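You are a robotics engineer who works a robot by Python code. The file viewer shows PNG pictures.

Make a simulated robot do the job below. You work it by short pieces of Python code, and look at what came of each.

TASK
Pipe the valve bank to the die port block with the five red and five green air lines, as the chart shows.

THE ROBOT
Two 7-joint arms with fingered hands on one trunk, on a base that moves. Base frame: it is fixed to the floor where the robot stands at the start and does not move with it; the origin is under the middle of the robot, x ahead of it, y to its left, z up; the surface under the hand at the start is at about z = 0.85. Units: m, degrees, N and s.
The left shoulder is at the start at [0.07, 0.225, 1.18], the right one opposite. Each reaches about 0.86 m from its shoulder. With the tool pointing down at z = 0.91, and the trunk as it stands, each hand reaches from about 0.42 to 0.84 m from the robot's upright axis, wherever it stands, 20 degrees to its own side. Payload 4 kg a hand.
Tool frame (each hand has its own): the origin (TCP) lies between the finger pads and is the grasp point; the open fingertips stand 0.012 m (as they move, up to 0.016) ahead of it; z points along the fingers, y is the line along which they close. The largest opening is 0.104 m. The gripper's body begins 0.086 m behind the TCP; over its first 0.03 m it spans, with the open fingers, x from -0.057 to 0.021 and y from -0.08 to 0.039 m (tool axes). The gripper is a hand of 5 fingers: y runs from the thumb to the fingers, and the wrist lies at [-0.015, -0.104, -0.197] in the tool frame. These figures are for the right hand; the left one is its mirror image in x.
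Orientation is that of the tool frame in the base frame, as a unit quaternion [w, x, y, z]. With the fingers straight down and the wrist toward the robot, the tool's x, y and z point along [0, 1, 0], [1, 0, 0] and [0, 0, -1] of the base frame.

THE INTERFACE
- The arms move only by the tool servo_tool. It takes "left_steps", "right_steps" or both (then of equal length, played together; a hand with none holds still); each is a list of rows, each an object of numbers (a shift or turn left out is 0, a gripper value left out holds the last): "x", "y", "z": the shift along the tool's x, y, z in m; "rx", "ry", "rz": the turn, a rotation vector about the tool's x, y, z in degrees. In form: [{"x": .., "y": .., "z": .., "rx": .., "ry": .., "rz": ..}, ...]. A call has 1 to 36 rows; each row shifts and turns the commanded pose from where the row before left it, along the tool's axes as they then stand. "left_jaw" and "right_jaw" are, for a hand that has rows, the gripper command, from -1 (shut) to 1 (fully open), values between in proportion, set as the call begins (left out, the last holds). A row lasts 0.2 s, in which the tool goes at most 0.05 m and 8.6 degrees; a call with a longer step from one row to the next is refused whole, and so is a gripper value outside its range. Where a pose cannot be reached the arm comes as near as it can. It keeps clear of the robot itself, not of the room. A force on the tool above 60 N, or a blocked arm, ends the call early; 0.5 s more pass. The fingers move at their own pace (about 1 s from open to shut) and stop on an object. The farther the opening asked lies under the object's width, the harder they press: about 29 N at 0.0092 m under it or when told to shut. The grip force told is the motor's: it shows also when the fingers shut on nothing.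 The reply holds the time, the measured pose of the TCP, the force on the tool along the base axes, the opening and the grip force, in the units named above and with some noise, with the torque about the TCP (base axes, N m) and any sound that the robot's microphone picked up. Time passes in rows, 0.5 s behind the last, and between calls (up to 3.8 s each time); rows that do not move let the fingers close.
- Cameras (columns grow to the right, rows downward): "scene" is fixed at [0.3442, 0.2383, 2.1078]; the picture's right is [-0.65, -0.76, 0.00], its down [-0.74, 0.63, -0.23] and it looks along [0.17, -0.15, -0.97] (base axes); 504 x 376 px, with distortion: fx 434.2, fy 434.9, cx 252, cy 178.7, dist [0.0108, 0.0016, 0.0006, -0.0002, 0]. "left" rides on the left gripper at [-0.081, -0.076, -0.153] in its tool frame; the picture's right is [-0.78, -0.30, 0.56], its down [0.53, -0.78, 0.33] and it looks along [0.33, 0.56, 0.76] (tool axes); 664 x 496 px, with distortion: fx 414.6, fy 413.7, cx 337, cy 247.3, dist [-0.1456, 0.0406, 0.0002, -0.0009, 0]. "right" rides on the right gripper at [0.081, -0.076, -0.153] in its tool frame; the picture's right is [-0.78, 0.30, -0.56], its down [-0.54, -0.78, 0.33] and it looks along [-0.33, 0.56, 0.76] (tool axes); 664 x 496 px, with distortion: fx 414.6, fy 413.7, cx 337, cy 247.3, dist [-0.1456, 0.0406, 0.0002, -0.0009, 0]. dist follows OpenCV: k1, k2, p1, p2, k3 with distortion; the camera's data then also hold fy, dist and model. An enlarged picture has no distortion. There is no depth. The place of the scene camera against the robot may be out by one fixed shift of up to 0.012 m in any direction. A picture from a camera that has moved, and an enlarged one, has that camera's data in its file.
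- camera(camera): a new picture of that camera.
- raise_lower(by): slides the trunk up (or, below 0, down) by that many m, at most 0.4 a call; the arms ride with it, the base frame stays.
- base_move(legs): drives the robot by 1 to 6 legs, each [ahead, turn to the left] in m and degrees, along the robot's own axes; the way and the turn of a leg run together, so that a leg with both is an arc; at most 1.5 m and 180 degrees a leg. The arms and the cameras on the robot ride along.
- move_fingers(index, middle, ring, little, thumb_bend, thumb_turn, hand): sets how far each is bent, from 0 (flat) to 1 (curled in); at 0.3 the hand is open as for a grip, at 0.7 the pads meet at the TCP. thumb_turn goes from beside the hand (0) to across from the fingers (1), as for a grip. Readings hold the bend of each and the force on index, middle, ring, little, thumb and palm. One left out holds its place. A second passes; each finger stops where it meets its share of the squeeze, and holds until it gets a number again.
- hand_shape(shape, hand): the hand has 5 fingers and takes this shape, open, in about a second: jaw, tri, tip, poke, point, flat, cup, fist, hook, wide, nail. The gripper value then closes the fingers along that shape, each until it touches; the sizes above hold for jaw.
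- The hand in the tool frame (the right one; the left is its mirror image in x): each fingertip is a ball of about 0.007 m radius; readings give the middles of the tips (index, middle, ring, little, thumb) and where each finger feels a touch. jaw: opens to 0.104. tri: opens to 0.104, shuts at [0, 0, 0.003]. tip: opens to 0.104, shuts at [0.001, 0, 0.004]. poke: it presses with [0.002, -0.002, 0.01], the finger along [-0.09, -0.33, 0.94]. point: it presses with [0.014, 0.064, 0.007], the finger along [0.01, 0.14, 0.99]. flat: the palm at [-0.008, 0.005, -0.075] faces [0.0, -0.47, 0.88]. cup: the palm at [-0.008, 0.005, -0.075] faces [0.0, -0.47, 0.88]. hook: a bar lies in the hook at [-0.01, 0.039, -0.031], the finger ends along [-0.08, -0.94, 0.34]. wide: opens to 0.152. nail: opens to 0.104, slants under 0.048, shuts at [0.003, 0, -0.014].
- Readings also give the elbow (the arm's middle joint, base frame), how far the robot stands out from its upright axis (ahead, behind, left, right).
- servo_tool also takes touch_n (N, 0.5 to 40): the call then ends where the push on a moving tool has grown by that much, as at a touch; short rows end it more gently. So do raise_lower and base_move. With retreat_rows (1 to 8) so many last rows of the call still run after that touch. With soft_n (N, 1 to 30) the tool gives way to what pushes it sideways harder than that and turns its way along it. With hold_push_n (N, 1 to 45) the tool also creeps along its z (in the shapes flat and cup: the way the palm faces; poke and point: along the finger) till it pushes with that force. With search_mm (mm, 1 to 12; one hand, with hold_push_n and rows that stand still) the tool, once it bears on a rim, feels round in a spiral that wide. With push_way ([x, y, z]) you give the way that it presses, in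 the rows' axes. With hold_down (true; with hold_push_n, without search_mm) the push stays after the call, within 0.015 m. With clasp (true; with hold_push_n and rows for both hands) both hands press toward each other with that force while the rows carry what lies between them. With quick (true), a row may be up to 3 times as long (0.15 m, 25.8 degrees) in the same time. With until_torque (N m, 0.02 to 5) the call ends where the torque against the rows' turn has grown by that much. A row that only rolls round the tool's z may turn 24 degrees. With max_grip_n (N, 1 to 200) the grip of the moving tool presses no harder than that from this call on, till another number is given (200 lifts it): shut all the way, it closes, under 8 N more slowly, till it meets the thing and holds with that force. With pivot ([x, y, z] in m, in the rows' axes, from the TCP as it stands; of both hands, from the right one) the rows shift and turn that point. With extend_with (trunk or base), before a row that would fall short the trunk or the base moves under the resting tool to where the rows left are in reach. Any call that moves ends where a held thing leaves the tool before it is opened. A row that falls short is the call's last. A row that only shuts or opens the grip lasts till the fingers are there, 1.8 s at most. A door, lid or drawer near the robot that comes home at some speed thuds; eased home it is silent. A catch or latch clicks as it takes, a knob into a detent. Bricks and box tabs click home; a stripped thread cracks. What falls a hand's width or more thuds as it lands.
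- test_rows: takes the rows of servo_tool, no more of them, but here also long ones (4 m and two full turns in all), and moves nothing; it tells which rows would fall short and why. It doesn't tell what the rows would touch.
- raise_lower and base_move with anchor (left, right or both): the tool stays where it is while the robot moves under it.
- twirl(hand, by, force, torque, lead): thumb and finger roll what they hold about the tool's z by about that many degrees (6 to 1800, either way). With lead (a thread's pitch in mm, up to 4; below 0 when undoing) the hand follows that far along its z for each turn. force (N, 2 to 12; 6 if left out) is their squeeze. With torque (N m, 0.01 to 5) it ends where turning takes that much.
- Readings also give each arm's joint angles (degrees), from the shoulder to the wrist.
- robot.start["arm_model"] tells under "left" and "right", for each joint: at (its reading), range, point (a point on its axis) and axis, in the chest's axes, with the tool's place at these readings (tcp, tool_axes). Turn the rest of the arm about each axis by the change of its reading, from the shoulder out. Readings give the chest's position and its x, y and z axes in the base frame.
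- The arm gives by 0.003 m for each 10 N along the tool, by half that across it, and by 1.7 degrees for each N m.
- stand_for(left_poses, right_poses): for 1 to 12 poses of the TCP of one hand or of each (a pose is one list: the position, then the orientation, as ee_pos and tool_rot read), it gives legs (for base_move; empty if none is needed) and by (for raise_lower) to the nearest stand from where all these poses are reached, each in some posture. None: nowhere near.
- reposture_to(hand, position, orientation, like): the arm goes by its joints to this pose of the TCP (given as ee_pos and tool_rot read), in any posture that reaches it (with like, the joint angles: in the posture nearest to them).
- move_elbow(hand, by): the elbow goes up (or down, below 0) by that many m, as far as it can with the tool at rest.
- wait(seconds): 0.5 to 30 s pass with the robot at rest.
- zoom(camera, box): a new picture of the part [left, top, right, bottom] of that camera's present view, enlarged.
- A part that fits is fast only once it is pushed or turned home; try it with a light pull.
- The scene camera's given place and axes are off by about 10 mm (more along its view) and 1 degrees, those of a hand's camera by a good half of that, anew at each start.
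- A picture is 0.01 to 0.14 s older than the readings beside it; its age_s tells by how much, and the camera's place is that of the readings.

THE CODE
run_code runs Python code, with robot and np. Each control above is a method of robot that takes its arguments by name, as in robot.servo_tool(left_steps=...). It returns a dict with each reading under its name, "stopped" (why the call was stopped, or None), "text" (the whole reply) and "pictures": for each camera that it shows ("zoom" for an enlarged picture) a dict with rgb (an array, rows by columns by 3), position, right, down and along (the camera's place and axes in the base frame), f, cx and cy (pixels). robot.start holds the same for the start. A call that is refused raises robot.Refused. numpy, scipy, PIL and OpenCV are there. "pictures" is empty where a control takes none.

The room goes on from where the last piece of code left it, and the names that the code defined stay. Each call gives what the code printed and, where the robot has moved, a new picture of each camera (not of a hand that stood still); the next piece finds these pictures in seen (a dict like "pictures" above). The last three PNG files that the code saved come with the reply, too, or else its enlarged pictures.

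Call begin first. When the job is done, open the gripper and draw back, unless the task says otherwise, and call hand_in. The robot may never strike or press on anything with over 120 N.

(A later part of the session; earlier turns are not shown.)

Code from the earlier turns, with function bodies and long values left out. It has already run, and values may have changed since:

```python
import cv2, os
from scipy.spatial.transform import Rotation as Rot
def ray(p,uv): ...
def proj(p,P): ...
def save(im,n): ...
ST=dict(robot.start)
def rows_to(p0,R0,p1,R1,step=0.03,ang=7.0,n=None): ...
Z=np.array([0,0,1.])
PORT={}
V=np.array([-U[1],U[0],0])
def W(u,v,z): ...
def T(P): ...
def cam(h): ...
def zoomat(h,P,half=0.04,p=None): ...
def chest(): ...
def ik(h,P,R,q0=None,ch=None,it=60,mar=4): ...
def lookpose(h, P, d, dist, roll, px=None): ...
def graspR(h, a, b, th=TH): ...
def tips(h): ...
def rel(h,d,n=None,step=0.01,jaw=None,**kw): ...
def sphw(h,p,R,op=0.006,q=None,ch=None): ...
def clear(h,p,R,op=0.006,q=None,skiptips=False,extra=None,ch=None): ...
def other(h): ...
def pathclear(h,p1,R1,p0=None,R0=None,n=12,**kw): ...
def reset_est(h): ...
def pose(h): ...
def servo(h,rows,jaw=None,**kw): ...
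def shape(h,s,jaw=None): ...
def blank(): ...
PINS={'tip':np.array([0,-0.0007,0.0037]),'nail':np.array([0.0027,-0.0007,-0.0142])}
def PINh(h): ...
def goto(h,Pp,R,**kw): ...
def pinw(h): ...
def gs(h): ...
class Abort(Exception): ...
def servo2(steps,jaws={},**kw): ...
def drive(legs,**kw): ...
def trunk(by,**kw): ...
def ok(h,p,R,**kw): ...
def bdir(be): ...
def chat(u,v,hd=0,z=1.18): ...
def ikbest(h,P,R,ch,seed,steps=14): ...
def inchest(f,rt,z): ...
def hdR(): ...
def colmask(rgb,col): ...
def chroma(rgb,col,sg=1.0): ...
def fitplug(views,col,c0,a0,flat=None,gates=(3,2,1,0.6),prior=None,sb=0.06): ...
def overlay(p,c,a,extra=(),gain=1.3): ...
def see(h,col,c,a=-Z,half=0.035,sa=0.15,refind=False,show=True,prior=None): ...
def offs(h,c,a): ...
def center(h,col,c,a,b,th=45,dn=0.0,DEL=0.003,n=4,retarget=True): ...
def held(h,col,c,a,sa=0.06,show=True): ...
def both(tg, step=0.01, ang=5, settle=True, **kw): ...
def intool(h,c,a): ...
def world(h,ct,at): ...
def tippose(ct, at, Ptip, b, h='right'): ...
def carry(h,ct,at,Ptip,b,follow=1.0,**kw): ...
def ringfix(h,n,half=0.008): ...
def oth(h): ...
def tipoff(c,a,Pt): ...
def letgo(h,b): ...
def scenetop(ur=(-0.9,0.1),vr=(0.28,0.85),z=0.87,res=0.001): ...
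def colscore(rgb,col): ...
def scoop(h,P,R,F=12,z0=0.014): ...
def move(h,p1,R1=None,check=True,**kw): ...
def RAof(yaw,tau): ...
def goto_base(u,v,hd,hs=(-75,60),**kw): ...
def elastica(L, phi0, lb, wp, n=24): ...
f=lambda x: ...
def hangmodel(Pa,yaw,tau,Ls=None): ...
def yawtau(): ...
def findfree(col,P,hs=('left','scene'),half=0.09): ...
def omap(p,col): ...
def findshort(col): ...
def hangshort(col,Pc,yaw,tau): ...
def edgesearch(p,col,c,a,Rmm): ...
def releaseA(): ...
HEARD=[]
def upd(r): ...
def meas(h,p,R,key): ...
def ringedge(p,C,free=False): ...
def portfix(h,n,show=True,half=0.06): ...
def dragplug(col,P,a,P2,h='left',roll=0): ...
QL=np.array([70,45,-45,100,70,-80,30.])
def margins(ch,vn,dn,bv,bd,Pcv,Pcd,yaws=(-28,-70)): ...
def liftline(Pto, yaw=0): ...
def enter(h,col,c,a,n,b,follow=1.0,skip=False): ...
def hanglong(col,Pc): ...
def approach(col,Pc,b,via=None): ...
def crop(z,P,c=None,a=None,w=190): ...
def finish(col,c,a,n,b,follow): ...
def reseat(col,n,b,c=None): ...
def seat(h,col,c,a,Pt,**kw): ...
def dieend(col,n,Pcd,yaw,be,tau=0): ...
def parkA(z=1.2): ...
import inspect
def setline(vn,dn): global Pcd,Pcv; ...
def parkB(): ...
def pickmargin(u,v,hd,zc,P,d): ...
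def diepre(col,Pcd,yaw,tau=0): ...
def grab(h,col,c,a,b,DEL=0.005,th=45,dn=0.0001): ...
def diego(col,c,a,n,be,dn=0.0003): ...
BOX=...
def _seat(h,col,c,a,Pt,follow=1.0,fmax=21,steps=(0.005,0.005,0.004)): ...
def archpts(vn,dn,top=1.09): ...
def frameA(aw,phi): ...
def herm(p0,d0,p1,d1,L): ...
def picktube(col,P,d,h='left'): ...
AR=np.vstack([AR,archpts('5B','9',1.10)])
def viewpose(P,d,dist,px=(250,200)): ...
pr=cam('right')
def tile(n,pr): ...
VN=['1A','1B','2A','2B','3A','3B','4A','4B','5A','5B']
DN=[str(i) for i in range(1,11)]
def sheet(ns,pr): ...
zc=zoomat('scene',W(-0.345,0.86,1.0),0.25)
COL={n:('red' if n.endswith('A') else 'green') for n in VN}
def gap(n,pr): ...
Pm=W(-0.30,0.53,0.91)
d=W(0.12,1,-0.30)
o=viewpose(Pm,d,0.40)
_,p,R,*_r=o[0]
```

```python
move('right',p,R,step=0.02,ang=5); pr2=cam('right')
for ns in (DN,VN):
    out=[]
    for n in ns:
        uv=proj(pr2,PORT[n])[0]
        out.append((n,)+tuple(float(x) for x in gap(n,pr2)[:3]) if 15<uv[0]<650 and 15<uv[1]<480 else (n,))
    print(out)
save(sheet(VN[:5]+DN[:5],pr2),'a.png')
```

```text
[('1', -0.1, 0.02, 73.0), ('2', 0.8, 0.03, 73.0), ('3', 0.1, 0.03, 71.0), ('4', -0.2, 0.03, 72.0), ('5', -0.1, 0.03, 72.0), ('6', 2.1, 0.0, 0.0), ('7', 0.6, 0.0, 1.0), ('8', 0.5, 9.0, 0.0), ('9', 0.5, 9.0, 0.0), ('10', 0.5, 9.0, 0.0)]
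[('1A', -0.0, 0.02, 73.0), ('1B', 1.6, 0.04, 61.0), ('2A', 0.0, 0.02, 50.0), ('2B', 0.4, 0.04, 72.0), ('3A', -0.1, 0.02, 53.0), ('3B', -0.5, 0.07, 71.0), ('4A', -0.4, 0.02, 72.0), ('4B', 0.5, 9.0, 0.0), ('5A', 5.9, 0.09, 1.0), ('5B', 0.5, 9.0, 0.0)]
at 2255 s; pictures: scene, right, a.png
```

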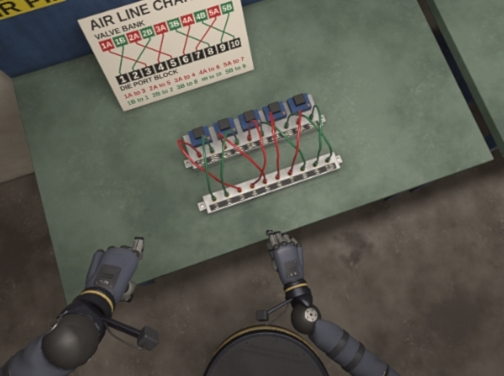

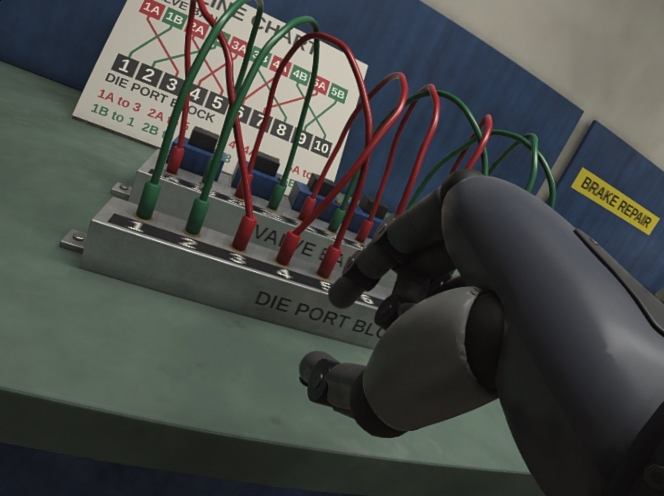

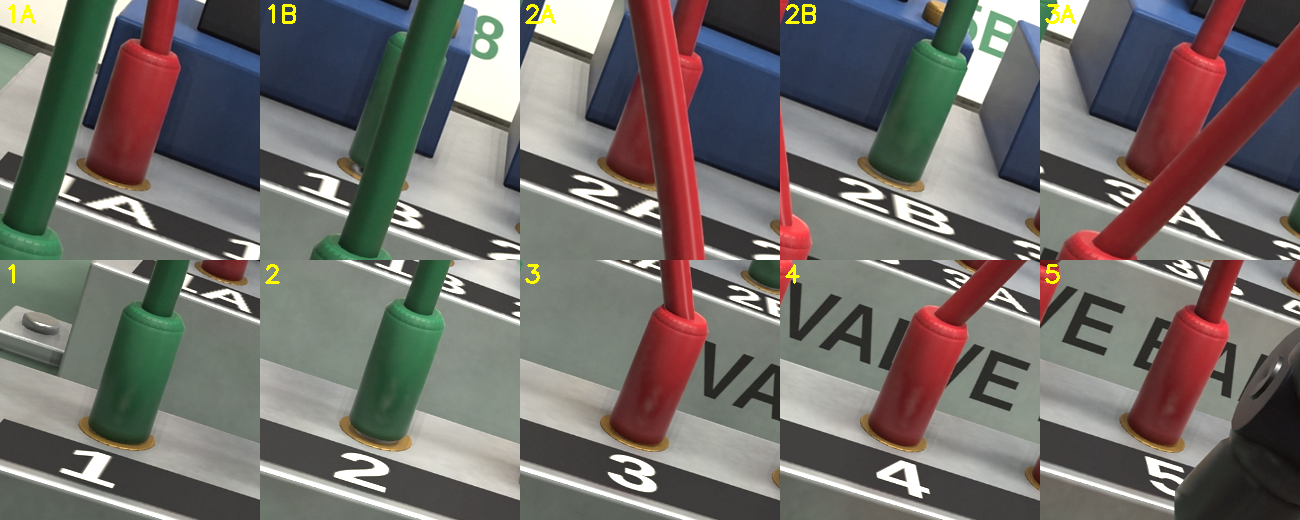

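```python
for i in range(5):
    u1=BOX[f'blue{i}'][0][1]; BOX[f'btn{i}']=((u1-0.017,u1-0.002),(0.623,0.642),(0.916,0.924))
PL=np.array([np.r_[PORT[k]+Z*h,0.006 if h<0.03 else 0.0035] for k in ('1A','2A','2B') for h in np.arange(0,0.08,0.004)])
pinL=PINS['tip']*[-1,1,1]; Pp=PORT['1B']+Z*0.020
for be in (-70,-80,-90,-100,-110,-120):
    row=[]
    for th in (15,20,25,30,35):
        R=graspR('left',-Z,bdir(be),th); p=Pp-R@pinL
        a_=clear('left',p,R,op=0.002,extra=PL); b_=clear('left',p,R,op=0.008,extra=PL); row.append((th,round(a_[0]*1e3),a_[1][:3],a_[2],round(b_[0]*1e3)))
    print(be,row)
R=graspR('left',-Z,bdir(-95),22); p=Pp-R@pinL
for (u,v,hd) in ((-0.75,-0.04,-50),(-0.68,-0.04,-50),(-0.6,-0.04,-50),(-0.75,-0.04,-65),(-0.68,-0.04,-65),(-0.6,-0.04,-65),(-0.6,-0.04,-80)):
    out=[]
    for zc in (1.15,1.25,1.31):
        best=(None,-99)
        for seed in (QL,np.array([100,40,-90,70,60,-50,-30.]),np.array([100,40,-90,70,120,-50,0.])):
            q,m=ikbest('left',p,R,chat(u,v,hd,zc),seed,steps=8)
            if m>best[1]: best=(q,m)
        out.append((round(best[1]),None if best[0] is None else best[0].round(0).astype(int).tolist()))
    print(u,v,hd,out)
```

```text
-70 [(15, -8, 'ind', 'extra', -8), (20, -10, 'ind', 'extra', -12), (25, -11, 'lit', 'coil1', -11), (30, -16, 'lit', 'coil1', -16), (35, -21, 'lit', 'coil1', -21)]
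-80 [(15, -8, 'ind', 'extra', -10), (20, -8, 'ind', 'extra', -10), (25, -10, 'lit', 'coil1', -10), (30, -10, 'lit', 'coil1', -10), (35, -11, 'lit', 'coil1', -11)]
-90 [(15, -7, 'thu', 'extra', -9), (20, -4, 'ind', 'extra', -5), (25, -1, 'ind', 'extra', -5), (30, -1, 'rin', 'btn0', -5), (35, -5, 'rin', 'btn0', -5)]
-100 [(15, -10, 'thu', 'extra', -13), (20, -9, 'thu', 'extra', -11), (25, -9, 'rin', 'coil0', -9), (30, -12, 'lit', 'coil0', -12), (35, -12, 'lit', 'coil0', -12)]
-110 [(15, -9, 'thu', 'extra', -10), (20, -12, 'thu', 'extra', -13), (25, -12, 'thu', 'extra', -14), (30, -14, 'lit', 'coil0', -14), (35, -18, 'lit', 'coil0', -18)]
-120 [(15, -5, 'thu', 'extra', -5), (20, -10, 'thu', 'extra', -10), (25, -14, 'thu', 'extra', -15), (30, -14, 'thu', 'extra', -14), (35, -17, 'lit', 'coil0', -17)]
-0.75 -0.04 -50 [(23, [84, 24, -88, 25, 127, -67, -37]), (-99, None), (-99, None)]
-0.68 -0.04 -50 [(49, [77, 42, -75, 52, 115, -65, -27]), (40, [59, 32, -45, 42, 92, -69, -35]), (27, [64, 30, -73, 29, 120, -59, -48])]
-0.6 -0.04 -50 [(50, [72, 56, -71, 67, 114, -65, -26]), (53, [58, 50, -62, 60, 111, -61, -34]), (50, [47, 41, -43, 52, 98, -65, -40])]
-0.75 -0.04 -65 [(51, [72, 56, -69, 55, 113, -63, -24]), (44, [53, 46, -40, 46, 95, -66, -32]), (33, [52, 40, -40, 35, 97, -63, -42])]
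-0.68 -0.04 -65 [(51, [61, 68, -59, 69, 113, -64, -22]), (55, [45, 60, -46, 62, 108, -60, -31]), (52, [39, 53, -38, 54, 104, -60, -38])]
-0.6 -0.04 -65 [(50, [33, 78, -31, 80, 114, -65, -24]), (53, [20, 68, -22, 73, 108, -62, -32]), (55, [19, 61, -23, 66, 107, -60, -39])]
-0.6 -0.04 -80 [(39, [103, 108, -108, 85, 125, -61, -32]), (21, [98, 101, -126, 79, 143, -47, -50]), (-99, None)]
at 2255 s; pictures: none, as the robot has not moved
```

```python
rel('right',Z*0.10-V*0.03,step=0.02)
R=hdR()@graspR('right',-Z,bdir(25),45); goto('right',inchest(0.50,0.30,1.18),R,jaw=-0.55,step=0.03)
parkA(1.27)
goto_base(-0.615,-0.072,-33)
bD=bdir(90); RD=graspR('right',-Z,bD,45); c=PORT['2']+Z*0.015
goto('right',W(-0.24,0.35,1.04),graspR('right',-Z,bdir(50),45),jaw=-0.6)
goto('right',c+bD*0.07+Z*0.03,RD,step=0.02); goto('right',c+bD*0.03+Z*0.008,RD,step=0.01)
c,a,z=see('right','green',c,-Z,sa=0.02); save(overlay(z,c,a),'a.png'); print(T(c-PORT['2'])*1e3,T(pinw('left')))
```

```text
[[-0.09, 0.0], [0.0, 54.96], [0.27, 0.0], [0.0, -58.0]]
base [ -0.611  -0.068 -33.557] 
see [-0.3402  0.4591  0.9032] [-0.005  0.007 -1.   ] med 0.04 [-0.0] [41]
[ 1.2084 -0.672  13.2466] [-0.484   0.4479  1.2701]
at 2275 s; pictures: scene, right, left, a.png
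```

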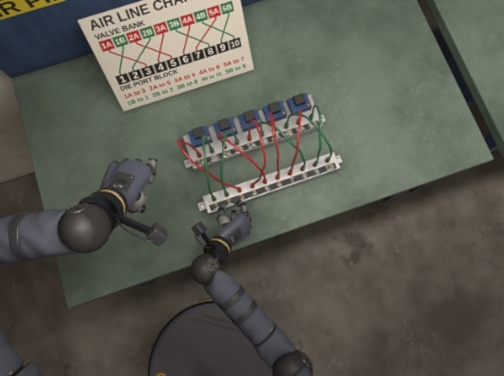

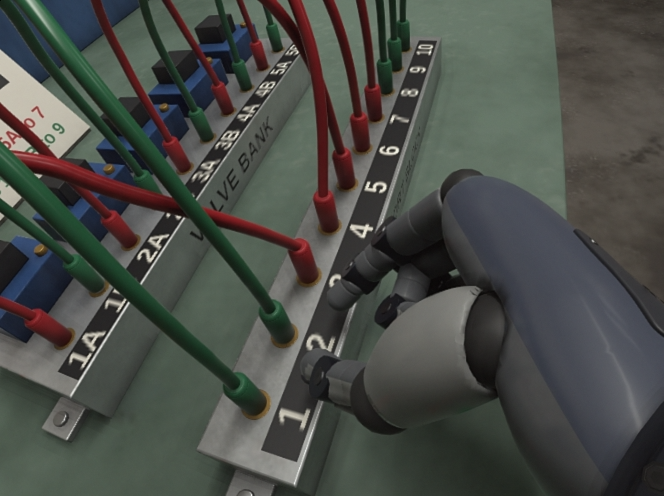

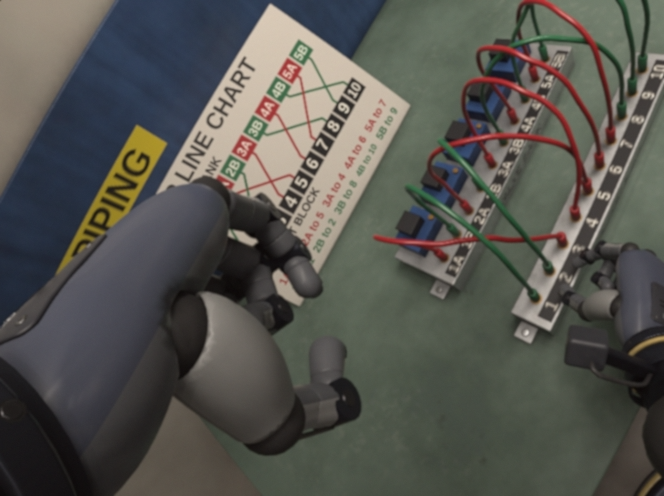

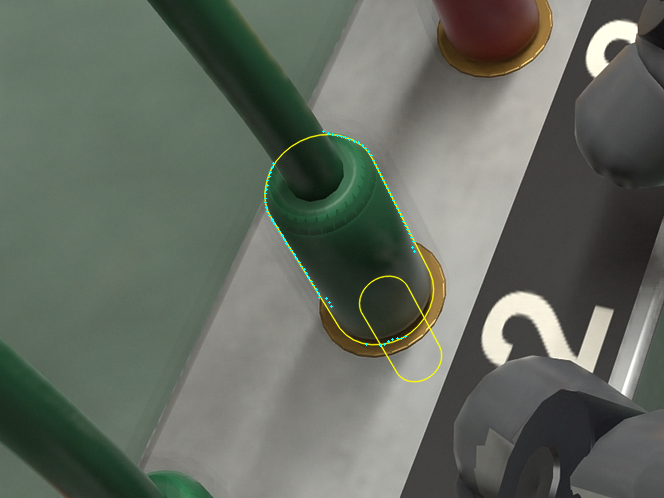

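```python
def press(h,fmax=16.5,jaw=-0.65):
    servo(h,[{}]*4,jaw=-1,max_grip_n=3); servo(h,[{}]*2,jaw=-1,max_grip_n=6); gs(h)
    servo(h,[{}]*2,jaw=-1,max_grip_n=12); servo(h,[{}]*3,jaw=-1,max_grip_n=20); gs(h)
    p0,R0=pose(h); log=[]; F=[np.array(ST.get(h+'_mean force') or ST[h+'_ft_force'])]; z0=pinw(h)[2]
    def dz(d,k=0.00035):
        f=F[0]*[1,1,0]; lat=f*k if np.linalg.norm(f)>0.7 else 0*f
        if np.linalg.norm(lat)>0.0015: lat*=0.0015/np.linalg.norm(lat)
        r=servo2({h:rows_to(p0,R0,p0+Z*d+lat,R0,0.002)+[{}]*3}); reset_est(h); F[0]=np.array(r.get(h+'_mean force') or ST[h+'_ft_force'])
        log.append((round(float(F[0][2]),1),round(float(np.hypot(*F[0][:2])),1),round(float(pinw(h)[2]-z0)*1e3,1)))
    for k in range(9):
        dz(-0.002 if F[0][2]<11 else -0.0012)
        if log[-1][0]>fmax or log[-1][2]<-6: break
    print('push',log); log.clear()
    for k in range(6):
        if F[0][2]<4.5: break
        dz(min(0.003,(F[0][2]-3)*0.0003))
    print('ease',log); gs(h)
    servo(h,[{}]*3,jaw=jaw); reset_est(h)
c,a,z=center('right','green',c,-Z,bD,45,dn=0.0,DEL=0.006,n=3)
press('right',jaw=-0.62)
rel('right',bD*0.03+Z*0.008,step=0.008)
z=zoomat('right',PORT['2']+Z*0.012,0.035); save(z['rgb'],'a.png'); print(HEARD[-2:])
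```

```text
offs [0.24 0.66 3.94] (0.054016283112180444, [0.0], [38])
offs [-0.03  0.86  4.87] (0.05509387208529158, [0.0], [37])
offs [0.55 0.97 5.56] (0.05635093263459817, [0.0], [38])
right t 2280.2 w 0.0034 F 6.3 f [-1.7, 0.2, 0.1] touch [[0.001, 0.0051, 0.0047], [0.0012, -0.0067, 0.0032]]
right t 2281.4 w 0.0024 F 19.7 f [-0.2, -0.5, 0.6] touch [[0.0014, 0.005, 0.0048], [-0.0003, -0.007, 0.0029]]
push [(2.8, 0.5, -0.1), (6.9, 0.5, -1.3), (9.2, 1.1, -1.6), (10.1, 1.3, -3.3), (11.5, 2.0, -3.1), (12.4, 1.2, -3.0), (13.9, 0.7, -3.2), (15.8, 0.8, -3.3), (17.4, 1.1, -3.5)]
ease [(13.3, 0.6, -3.1), (10.4, 2.4, -2.8), (7.6, 2.2, -3.6), (5.7, 0.9, -3.4), (4.8, 1.2, -3.2), (3.3, 0.8, -1.6)]
right t 2296.5 w 0.0039 F 19.9 f [1.8, -0.6, 3.0] touch [[0.0012, 0.0035, 0.0048], [0.0005, -0.0073, 0.003]]
[(2162.4, 'snap'), (2233.2, 'snap')]
at 2300 s; pictures: scene, right, a.png
```

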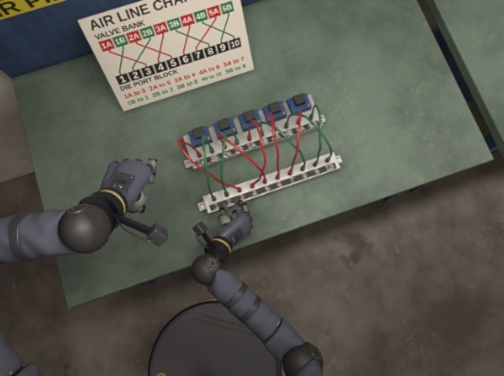

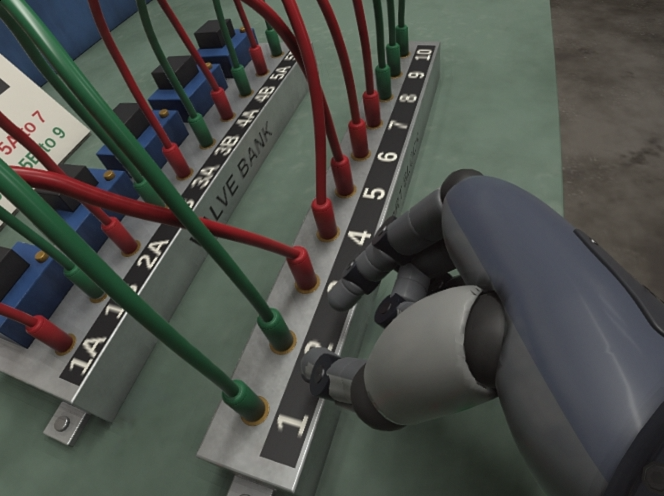

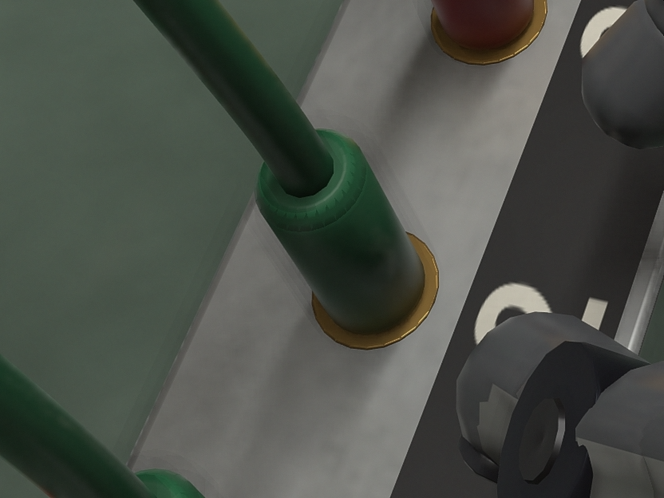

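```python
rel('right',bD*0.05+Z*0.05,step=0.02); parkB()
goto('left',W(-0.56,0.48,1.27),RAof(-35,0),step=0.03); shape('left','tip',jaw=-0.65)
goto_base(-0.66,-0.05,-60)
print(T(pinw('left')),T(pinw('right')),ST['left_joint angles'])
bB=bdir(-90); RL=graspR('left',-Z,bB,25); Pp=PORT['1B']+Z*0.0253
Pw=W(-0.48,0.66,1.22); pw=Pw-RL@PINh('left')
print(np.degrees(Rot.from_matrix(pose('left')[1].T@RL).magnitude()),pathclear('left',pw,RL),ok('left',pw,RL))
print(ikbest('left',pw,RL,chest(),np.array(ST['left_joint angles'])),ikbest('left',Pp-RL@PINh('left'),RL,chest(),np.array(ST['left_joint angles'])))
blank()
```

```text
[[0.06, 0.0], [0.0, -36.48], [-0.09, 0.0], [0.0, 10.0]]
base [ -0.658  -0.047 -60.582] 
[-0.3638  0.4171  1.2514] [-0.0771 -0.0636  1.1774] [108.9, 66.8, -83.6, 121.9, 78.9, -84.4, 53.9]
37.54262998206794 (0.1674, 'little', 'chart5', 1.0) True
(array([ 116.6307,   71.4753, -113.4394,   50.9036,  138.1118,  -88.4586,  -40.8804]), np.float64(25.888173416881102)) (array([ 56.5326,  49.3469, -66.6853,  40.5527, 124.8512, -63.4519, -50.8357]), np.float64(38.55272767245738))
at 2314 s; pictures: scene, right, left
```

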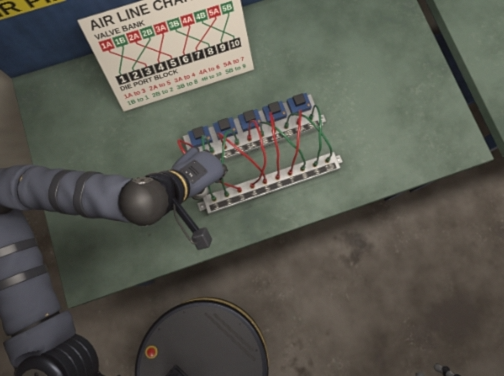

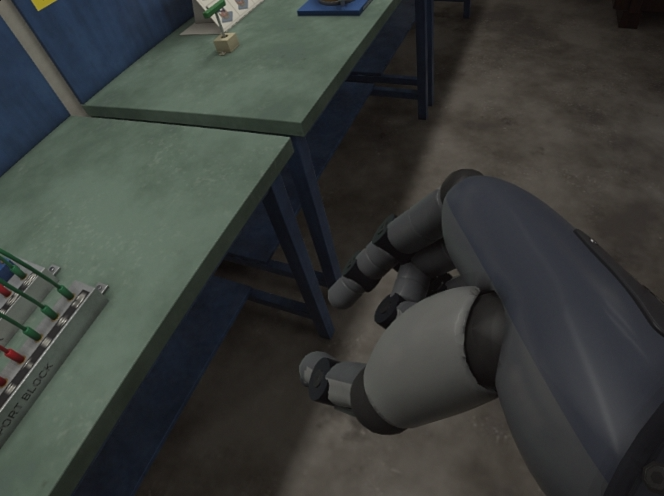

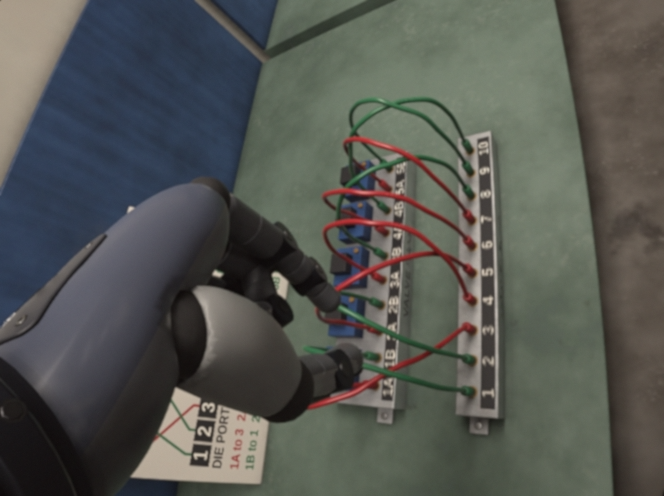

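```python
for Pt_ in (Pw,W(-0.37,0.70,1.12),W(-0.3415,0.67,1.02),W(-0.3415,0.64,0.972)):
    pc=pathclear('left',Pt_-RL@PINh('left'),RL,op=0.006); print(pc)
    if pc[0]<0.01: raise Abort('tight')
    goto('left',Pt_,RL,step=0.015,ang=4)
gs('left'); print(T(np.array(ST['left_elbow'])),ST['left_joint angles'])
z=zoomat('left',PORT['1B']+Z*0.016,0.06); save(overlay(z,PORT['1B']+Z*0.016,-Z),'a.png')
```

```text
(0.1674, 'little', 'chart5', 1.0)
(0.0944, 'palm', 'chart5', 1.0)
left hand would fall short: row 4 (row 4: the arm is stretched; short by 0.036 m and 0.0 degrees; no clear posture reaches the last pose from here; it does with the base 0.1 m ahead and 0.0 to the left; it does with the tool turned by [-11.0, -28.0, 0.0] degre
Traceback (most recent call last):
  File "code201", line 5, in <module>
    goto('left',Pt_,RL,step=0.015,ang=4)
    ~~~~^^^^^^^^^^^^^^^^^^^^^^^^^^^^^^^^
  File "code30", line 7, in goto
    def goto(h,Pp,R,**kw): return move(h,np.array(Pp)-R@PINh(h),R,**kw)
                                  ~~~~^^^^^^^^^^^^^^^^^^^^^^^^^^^^^^^^^
  File "code73", line 6, in move
    if not ok(h,P,R): raise Abort('unreachable')
                      ^^^^^^^^^^^^^^^^^^^^^^^^^^
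Abort: unreachable
at 2318 s; pictures: scene, left
```

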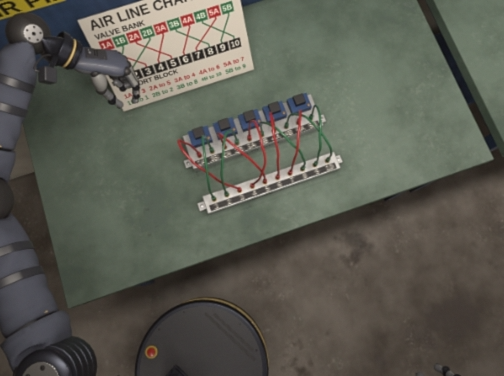

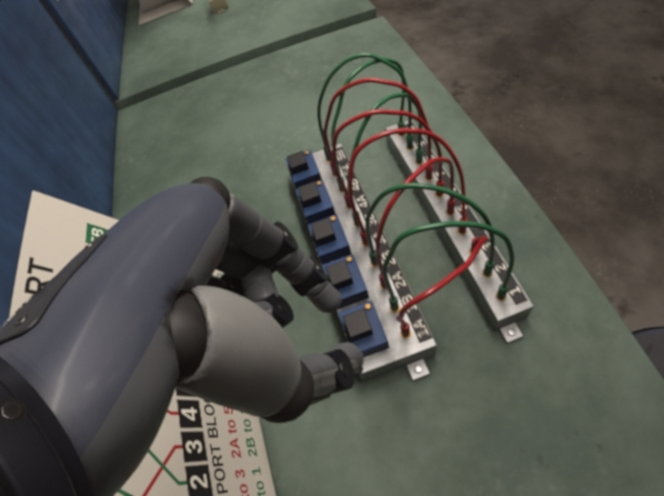

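```python
pl_a=cam('left')
drive([[0.06,0]],anchor='left'); trunk(1.22-ST['chest position'][2],anchor='left')
print(T(pinw('left')),T(pinw('right')))
for Pt_ in (W(-0.38,0.68,1.13),W(-0.3415,0.665,1.02),W(-0.3415,0.64,0.972)):
    pc=pathclear('left',Pt_-RL@PINh('left'),RL,op=0.006); print(pc)
    if pc[0]<0.01: raise Abort('tight')
    goto('left',Pt_,RL,step=0.012,ang=4)
gs('left'); print(T(np.array(ST['left_elbow'])),ST['left_joint angles'])
z=zoomat('left',PORT['1B']+Z*0.016,0.06); save(overlay(z,PORT['1B']+Z*0.016,-Z),'a.png')
```

```text
base [ -0.605  -0.019 -60.6  ] 
[-0.4798  0.6625  1.2201] [-0.0256 -0.034   1.0856]
(0.1162, 'palm', 'chart5', 1.0)
(0.0733, 'ttip', 'coil0', 1.0)
(0.0253, 'ttip', 'coil0', 1.0)
left t 2328.8 w 0.0183 F 0.1 f [0.5, -0.4, 0.0] touch []
[-0.6834  0.5382  1.1811] [70.1, 67.7, -74.2, 61.4, 127.2, -68.9, -38.3]
at 2329 s; pictures: scene, right, left, a.png
```

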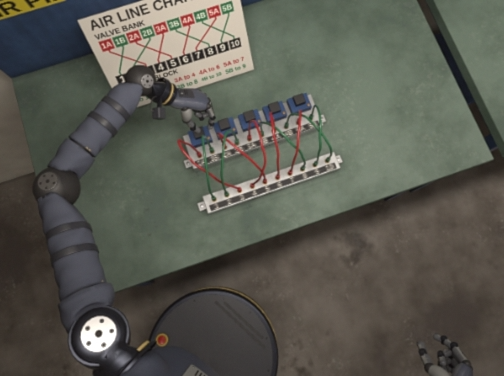

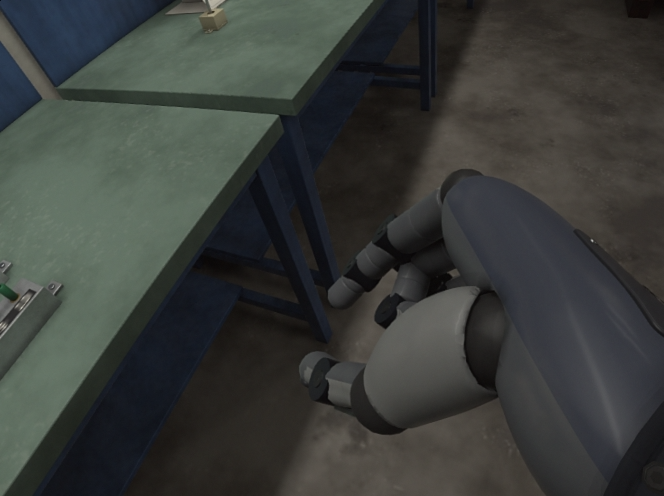

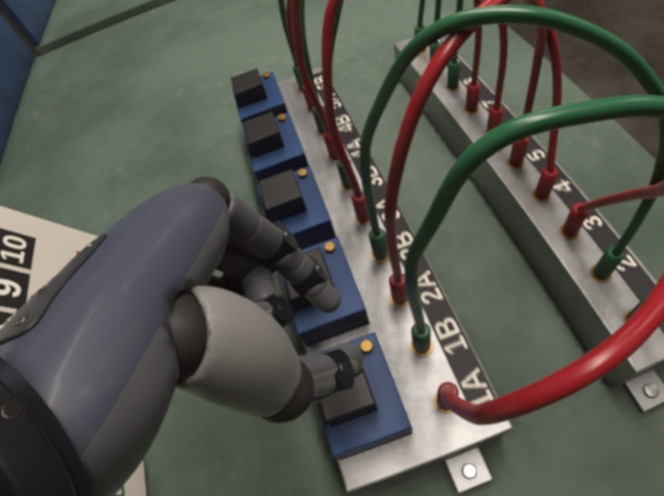

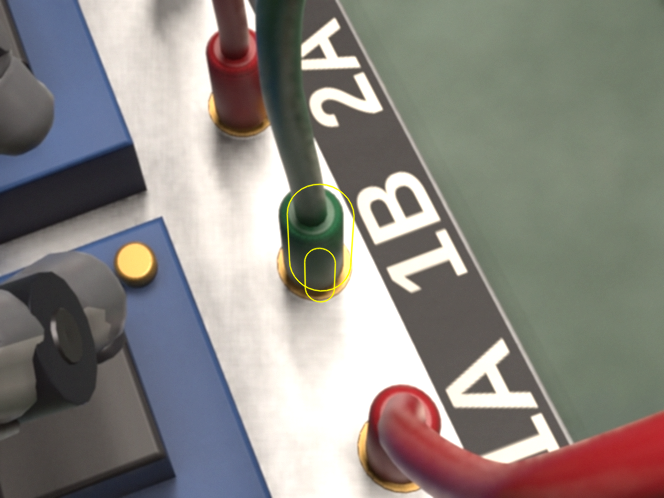

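```python
def seefix(h,col,c,zc):
    c0=np.array(c); return see(h,col,c0,-Z,prior=lambda cc,aa: np.r_[(aa+Z)/0.01,(cc[2]-zc)/0.0003])
v_=ray(z,(135,262))[0]; B=z['position']+v_*(0.921-z['position'][2])/v_[2]; print('button',T(B))
c,a,z=seefix('left','green',PORT['1B']+Z*0.0158+V*0.0015,0.9058); c,a,z=seefix('left','green',c,0.9058); print(T(c-PORT['1B'])*1e3)
Pp=c+Z*0.0095
for Pt_ in (Pp+V*0.018+Z*0.035,Pp+V*0.003+Z*0.022):
    print(pathclear('left',Pt_-RL@PINh('left'),RL,op=0.005))
    goto('left',Pt_,RL,step=0.005,ang=2); gs('left')
c,a,z=seefix('left','green',c,0.9058); print(T(c-PORT['1B'])*1e3,offs('left',c,a)); save(overlay(z,c,a),'a.png')
```

```text
button [-0.3384  0.6294  0.921 ]
see [-0.3409  0.596   0.9058] [-0.002 -0.006 -1.   ] med 0.04 [-0.03] [24]
see [-0.3409  0.5961  0.9058] [-0.002 -0.006 -1.   ] med 0.03 [-0.03] [24]
[ 0.5419  1.4805 15.781 ]
(0.0158, 'ttip', 'coil0', 0.67)
left t 2330.9 w 0.0183 F 0.0 f [0.3, 1.3, 0.1] touch []
(0.0159, 'ring', 'coil1', 1.0)
left t 2332.2 w 0.0183 F 0.1 f [-1.0, 0.1, 0.1] touch []
see [-0.342   0.5956  0.9058] [ 0.    -0.003 -1.   ] med 0.04 [-0.01] [19]
[-0.5481  1.0659 15.7889] [ 3.7157 -1.2412 31.9049]
at 2332 s; pictures: scene, left, a.png
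```

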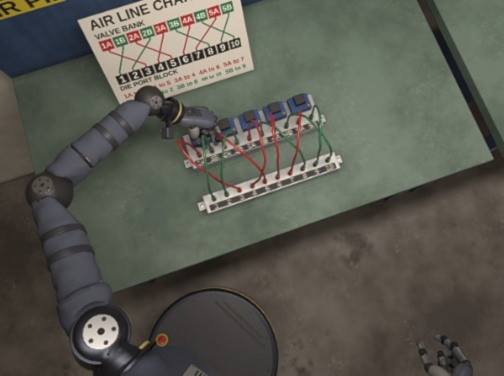

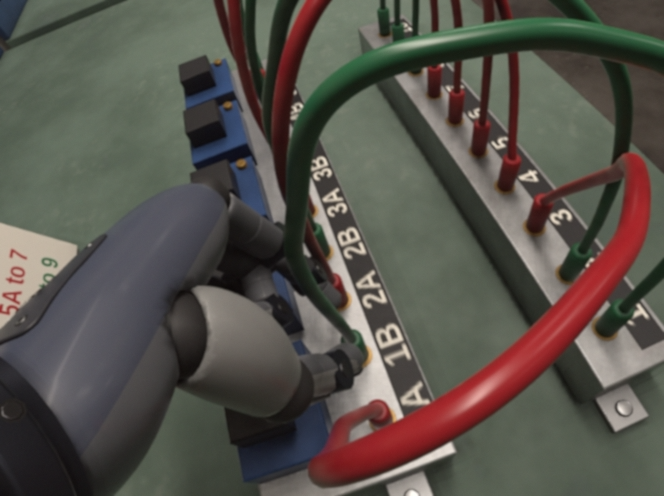

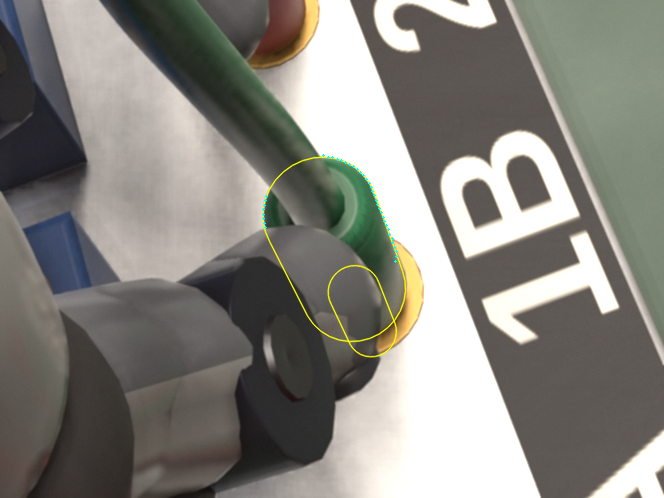

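```python
print(np.array(ST['left_fingertips']).round(4).tolist())
goto('left',c+Z*0.022,RL,step=0.004); c,a,z=seefix('left','green',c,0.9058); print(offs('left',c,a))
goto('left',c+Z*0.009,RL,step=0.002,touch_n=3); gs('left')
c,a,z=seefix('left','green',c,0.9058); print(offs('left',c,a),T(c-PORT['1B'])*1e3); save(overlay(z,c,a),'a.png')
p,R=pose('left'); print(clear('left',p-Z*0.004,R,op=0.002),T(tips('left')).round(4))
```

```text
[[0.0001, 0.0154, 0.0036], [0.0082, -0.0042, -0.0469], [0.0254, -0.0068, -0.0547], [0.0359, -0.0079, -0.0607], [0.0, -0.0171, 0.0023]]
see [-0.3416  0.5957  0.9058] [ 0.001 -0.006 -1.   ] med 0.05 [-0.03] [25]
[-0.0544  0.2469 21.747 ]
left t 2335.7 w 0.0183 F 0.0 f [-1.0, -1.4, 2.3] touch [[0.0288, -0.0035, -0.0323]]
see [-0.3415  0.5957  0.9058] [ 0.001 -0.007 -1.   ] med 0.06 [-0.03] [28]
[0.1407 0.0177 8.9185] [-0.0579  1.0824 15.771 ]
(-0.0011, 'ring', 'coil0') [[-0.3256  0.5962  0.9139]
 [-0.3453  0.6248  0.9563]
 [-0.3479  0.6437  0.9561]
 [-0.349   0.6557  0.9571]
 [-0.3581  0.5966  0.9151]]
at 2336 s; pictures: scene, left, a.png
```

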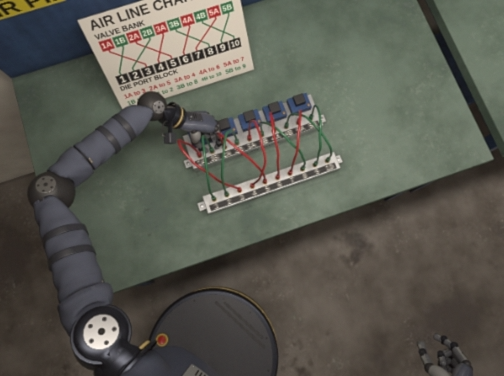

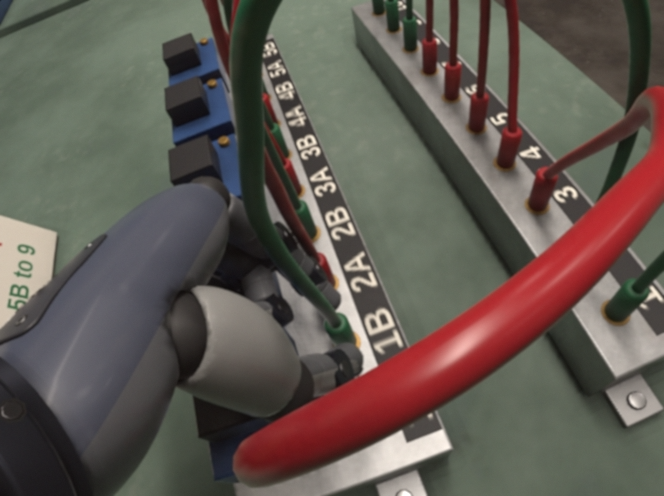

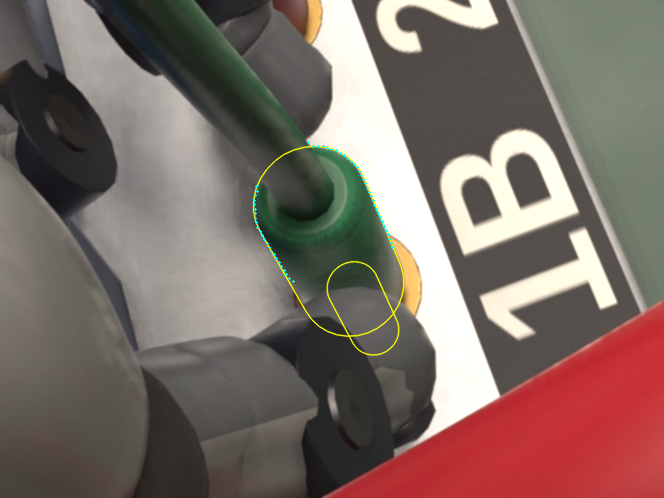

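```python
rel('left',Z*0.005,step=0.002)
for th in (25,20,17,14):
    R_=graspR('left',-Z,bB,th); print(th,clear('left',c+Z*0.005-R_@PINh('left'),R_,op=0.0),ok('left',c+Z*0.005-R_@PINh('left'),R_))
RL=graspR('left',-Z,bB,16)
goto('left',c+Z*0.014,RL,step=0.002,ang=1.5); gs('left')
c,a,z=seefix('left','green',c,0.9058); print(offs('left',c,a))
goto('left',c+Z*0.009,RL,step=0.002,touch_n=3); gs('left')
c,a,z=seefix('left','green',c,0.9058); print(offs('left',c,a),T(c-PORT['1B'])*1e3); save(overlay(z,c,a),'a.png')
```

```text
25 (-0.0011, 'ring', 'coil0') True
20 (-0.0003, 'ring', 'coil0') True
17 (0.0009, 'ring', 'coil0') True
14 (0.0026, 'ring', 'coil0') True
left t 2338.2 w 0.019 F 0.0 f [-0.5, -0.4, 0.6] touch []
see [-0.3405  0.5958  0.9058] [ 0.002 -0.003 -1.   ] med 0.02 [-0.01] [31]
[-0.2749  0.8764 13.6733]
left t 2339.3 w 0.019 F 0.0 f [1.1, 0.1, 0.5] touch []
see [-0.3403  0.5953  0.9058] [ 0.001 -0.001 -1.   ] med 0.03 [-0.02] [19]
[0.5003 0.3098 8.8078] [ 1.151   0.7457 15.783 ]
at 2339 s; pictures: scene, left, a.png
```

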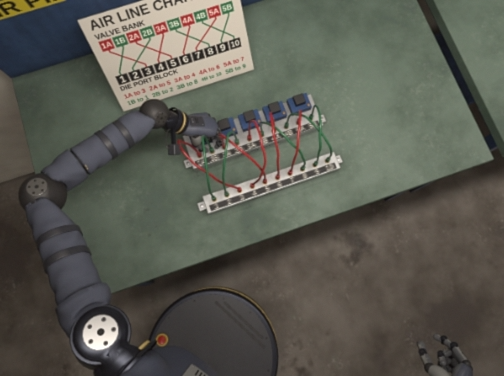

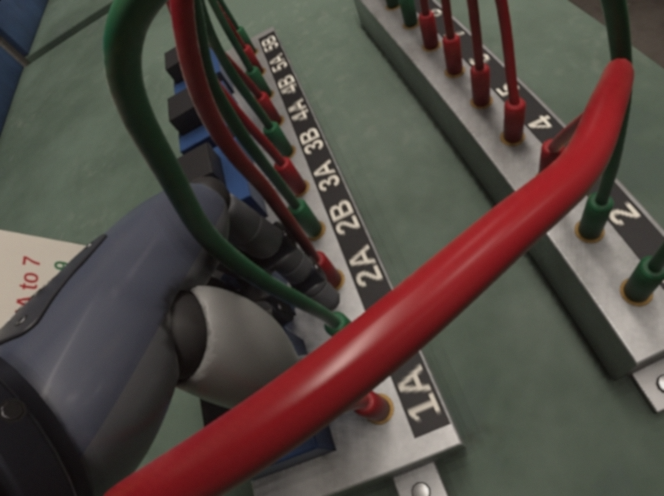

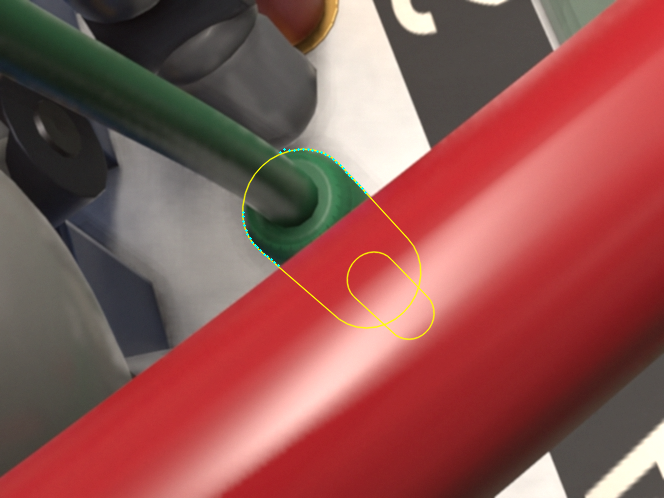

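```python
src=inspect.getsource(press).replace("print('push',log); log.clear()","print('push',log); gs(h); log.clear()"); exec(src)
press('left',fmax=16,jaw=-0.65); print(HEARD[-2:])
rel('left',Z*0.012,step=0.003); gs('left')
RL=graspR('left',-Z,bB,22); goto('left',c+Z*0.034+V*0.004,RL,step=0.004,ang=2); goto('left',c+Z*0.05+V*0.025,RL,step=0.006); gs('left')
z=zoomat('left',PORT['1B']+Z*0.014,0.04); save(z['rgb'],'a.png')
```

```text
left t 2341.7 w 0.0031 F 6.2 f [1.2, -1.2, 1.5] touch [[-0.0024, 0.0046, 0.0059], [-0.0014, -0.0059, 0.0026]]
left t 2343.2 w 0.0022 F 20.0 f [-0.5, -0.2, 0.8] touch [[-0.0007, 0.005, 0.0051], [-0.0011, -0.0065, 0.003]]
push [(4.4, 0.3, -0.5), (5.6, 0.6, -1.4), (8.7, 0.4, -1.6), (10.2, 0.3, -3.4), (13.1, 1.2, -4.1), (13.7, 0.7, -4.5), (14.9, 0.4, -4.7), (16.5, 0.7, -4.8)]
left t 2351.4 w 0.0028 F 19.7 f [0.5, -0.7, 16.3] touch [[-0.0012, 0.0055, 0.0038], [-0.0006, -0.007, 0.0029]]
ease [(11.7, 0.4, -4.7), (7.5, 1.8, -4.4), (5.9, 1.1, -4.2), (5.8, 0.0, -4.2), (4.6, 0.1, -2.4), (3.5, 0.2, -2.7)]
left t 2357.2 w 0.0027 F 20.2 f [0.3, 0.1, 3.8] touch [[-0.0011, 0.0042, 0.0037], [-0.0006, -0.0066, 0.0028]]
[(2162.4, 'snap'), (2233.2, 'snap')]
left t 2360.4 w 0.019 F 0.1 f [-0.2, 0.8, -1.2] touch []
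left t 2363.4 w 0.0192 F 0.1 f [-0.1, -0.5, 0.2] touch []
at 2363 s; pictures: scene, left, a.png
```

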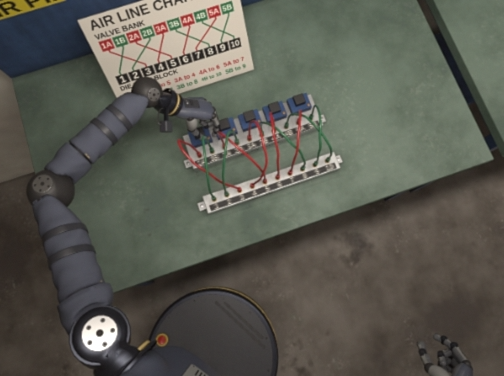

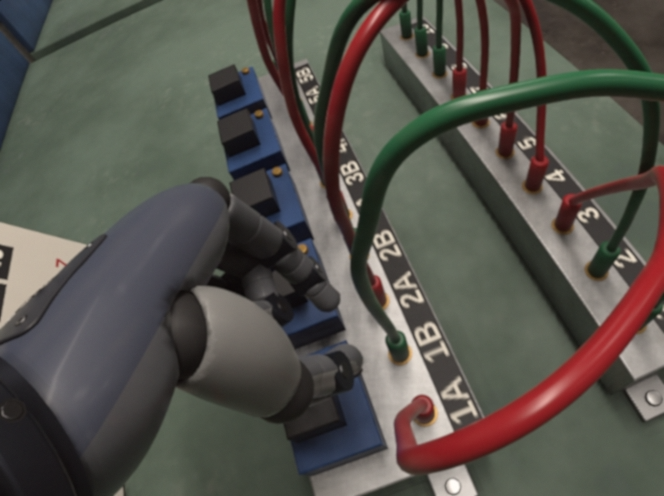

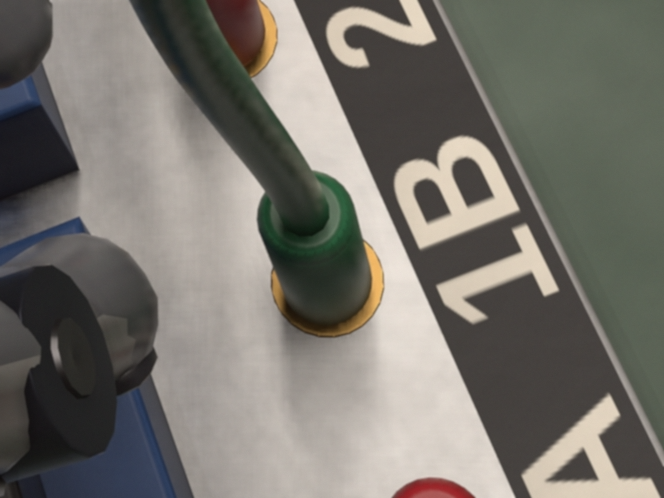

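```python
RL=graspR('left',-Z,bB,25)
for Pt_ in (W(-0.3415,0.645,0.978),W(-0.3415,0.665,1.02),W(-0.38,0.68,1.13),W(-0.48,0.66,1.22)):
    goto('left',Pt_,RL,step=0.012,ang=4)
drive([[-0.06,0]],anchor='left'); trunk(1.31-ST['chest position'][2],anchor='left')
goto('left',W(-0.47,0.45,1.28),RAof(-60,0),step=0.025)
drive([[0,30],[-0.2,0]]); print(T(pinw('left')),T(pinw('right')))
goto_base(-0.46,-0.24,-30); print(T(pinw('left')),T(pinw('right')))
goto('left',W(-0.55,0.30,1.27),RAof(-30,0),step=0.03)
Pm=W(-0.21,0.50,0.91); d=W(-0.15,1,-0.42)
o=viewpose(Pm,d,0.40); _,p,R,*_r=o[0]; print(T(p),pathclear('right',p,R)); blank()
```

```text
base [ -0.658  -0.048 -60.617] 
base [ -0.757  -0.215 -30.38 ] 
[-0.8437  0.3091  1.2797] [-0.2462  0.0636  1.1654]
[[0.0, -44.62], [0.38, 0.0], [0.0, 45.0], [-0.14, 0.0]]
base [ -0.461  -0.245 -29.96 ] 
[-0.554   0.2782  1.2808] [0.0453 0.0361 1.1679]
[-0.1559  0.2746  0.9372] (0.0838, 'ttip', 'table', 1.0)
at 2389 s; pictures: scene, right, left
```

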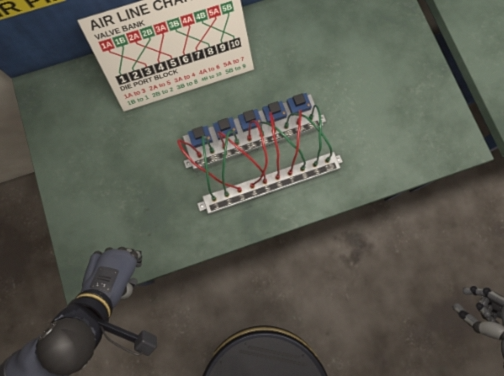

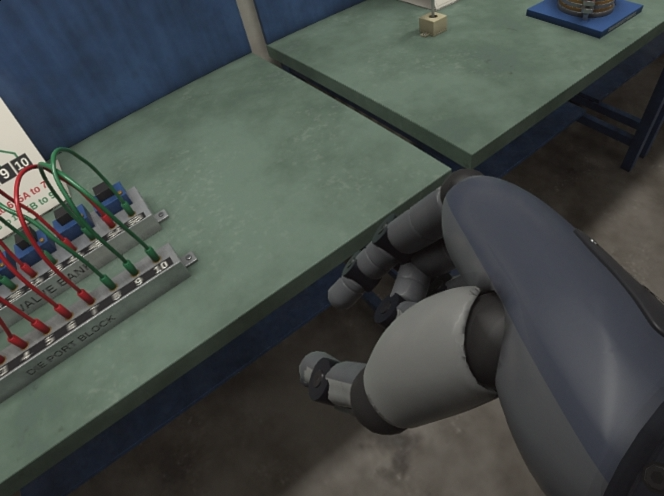

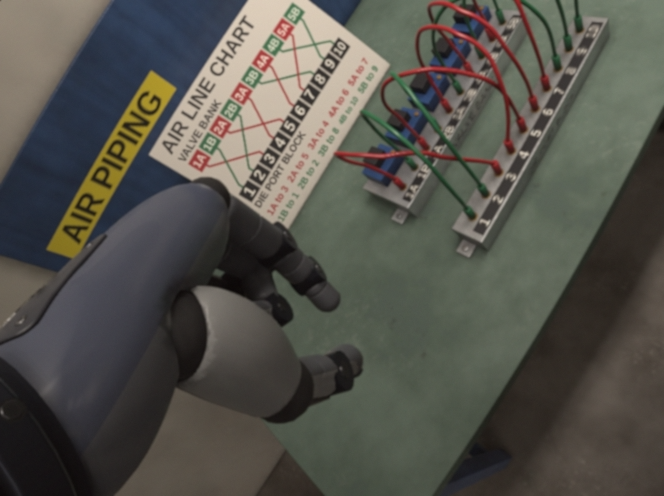

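```python
move('right',p,R,step=0.02,ang=5); upd(robot.wait(seconds=2)); pr=cam('right')
for ns in (DN,VN): print([(n,)+tuple(float(x) for x in gap(n,pr)[:3]) for n in ns])
save(sheet(DN,pr),'a.png'); save(sheet(VN,pr),'b.png'); print(HEARD[-3:])
```

```text
[('1', 0.0, 0.05, 76.0), ('2', -0.1, 0.05, 75.0), ('3', 0.2, 0.03, 73.0), ('4', -0.1, 0.03, 72.0), ('5', -0.0, 0.03, 71.0), ('6', 0.3, 0.04, 70.0), ('7', -0.2, 0.03, 71.0), ('8', -0.5, 0.04, 71.0), ('9', -0.4, 0.06, 71.0), ('10', -0.7, 0.12, 26.0)]
[('1A', 0.5, 0.04, 47.0), ('1B', 0.2, 0.07, 76.0), ('2A', 0.5, 0.03, 42.0), ('2B', 1.1, 0.06, 39.0), ('3A', 0.5, 0.03, 73.0), ('3B', 0.1, 0.08, 73.0), ('4A', 0.2, 0.03, 63.0), ('4B', -0.1, 0.06, 73.0), ('5A', -0.0, 0.03, 73.0), ('5B', -0.2, 0.03, 39.0)]
[(2044.3, 'snap'), (2162.4, 'snap'), (2233.2, 'snap')]
at 2396 s; pictures: scene, right, a.png, b.png
```

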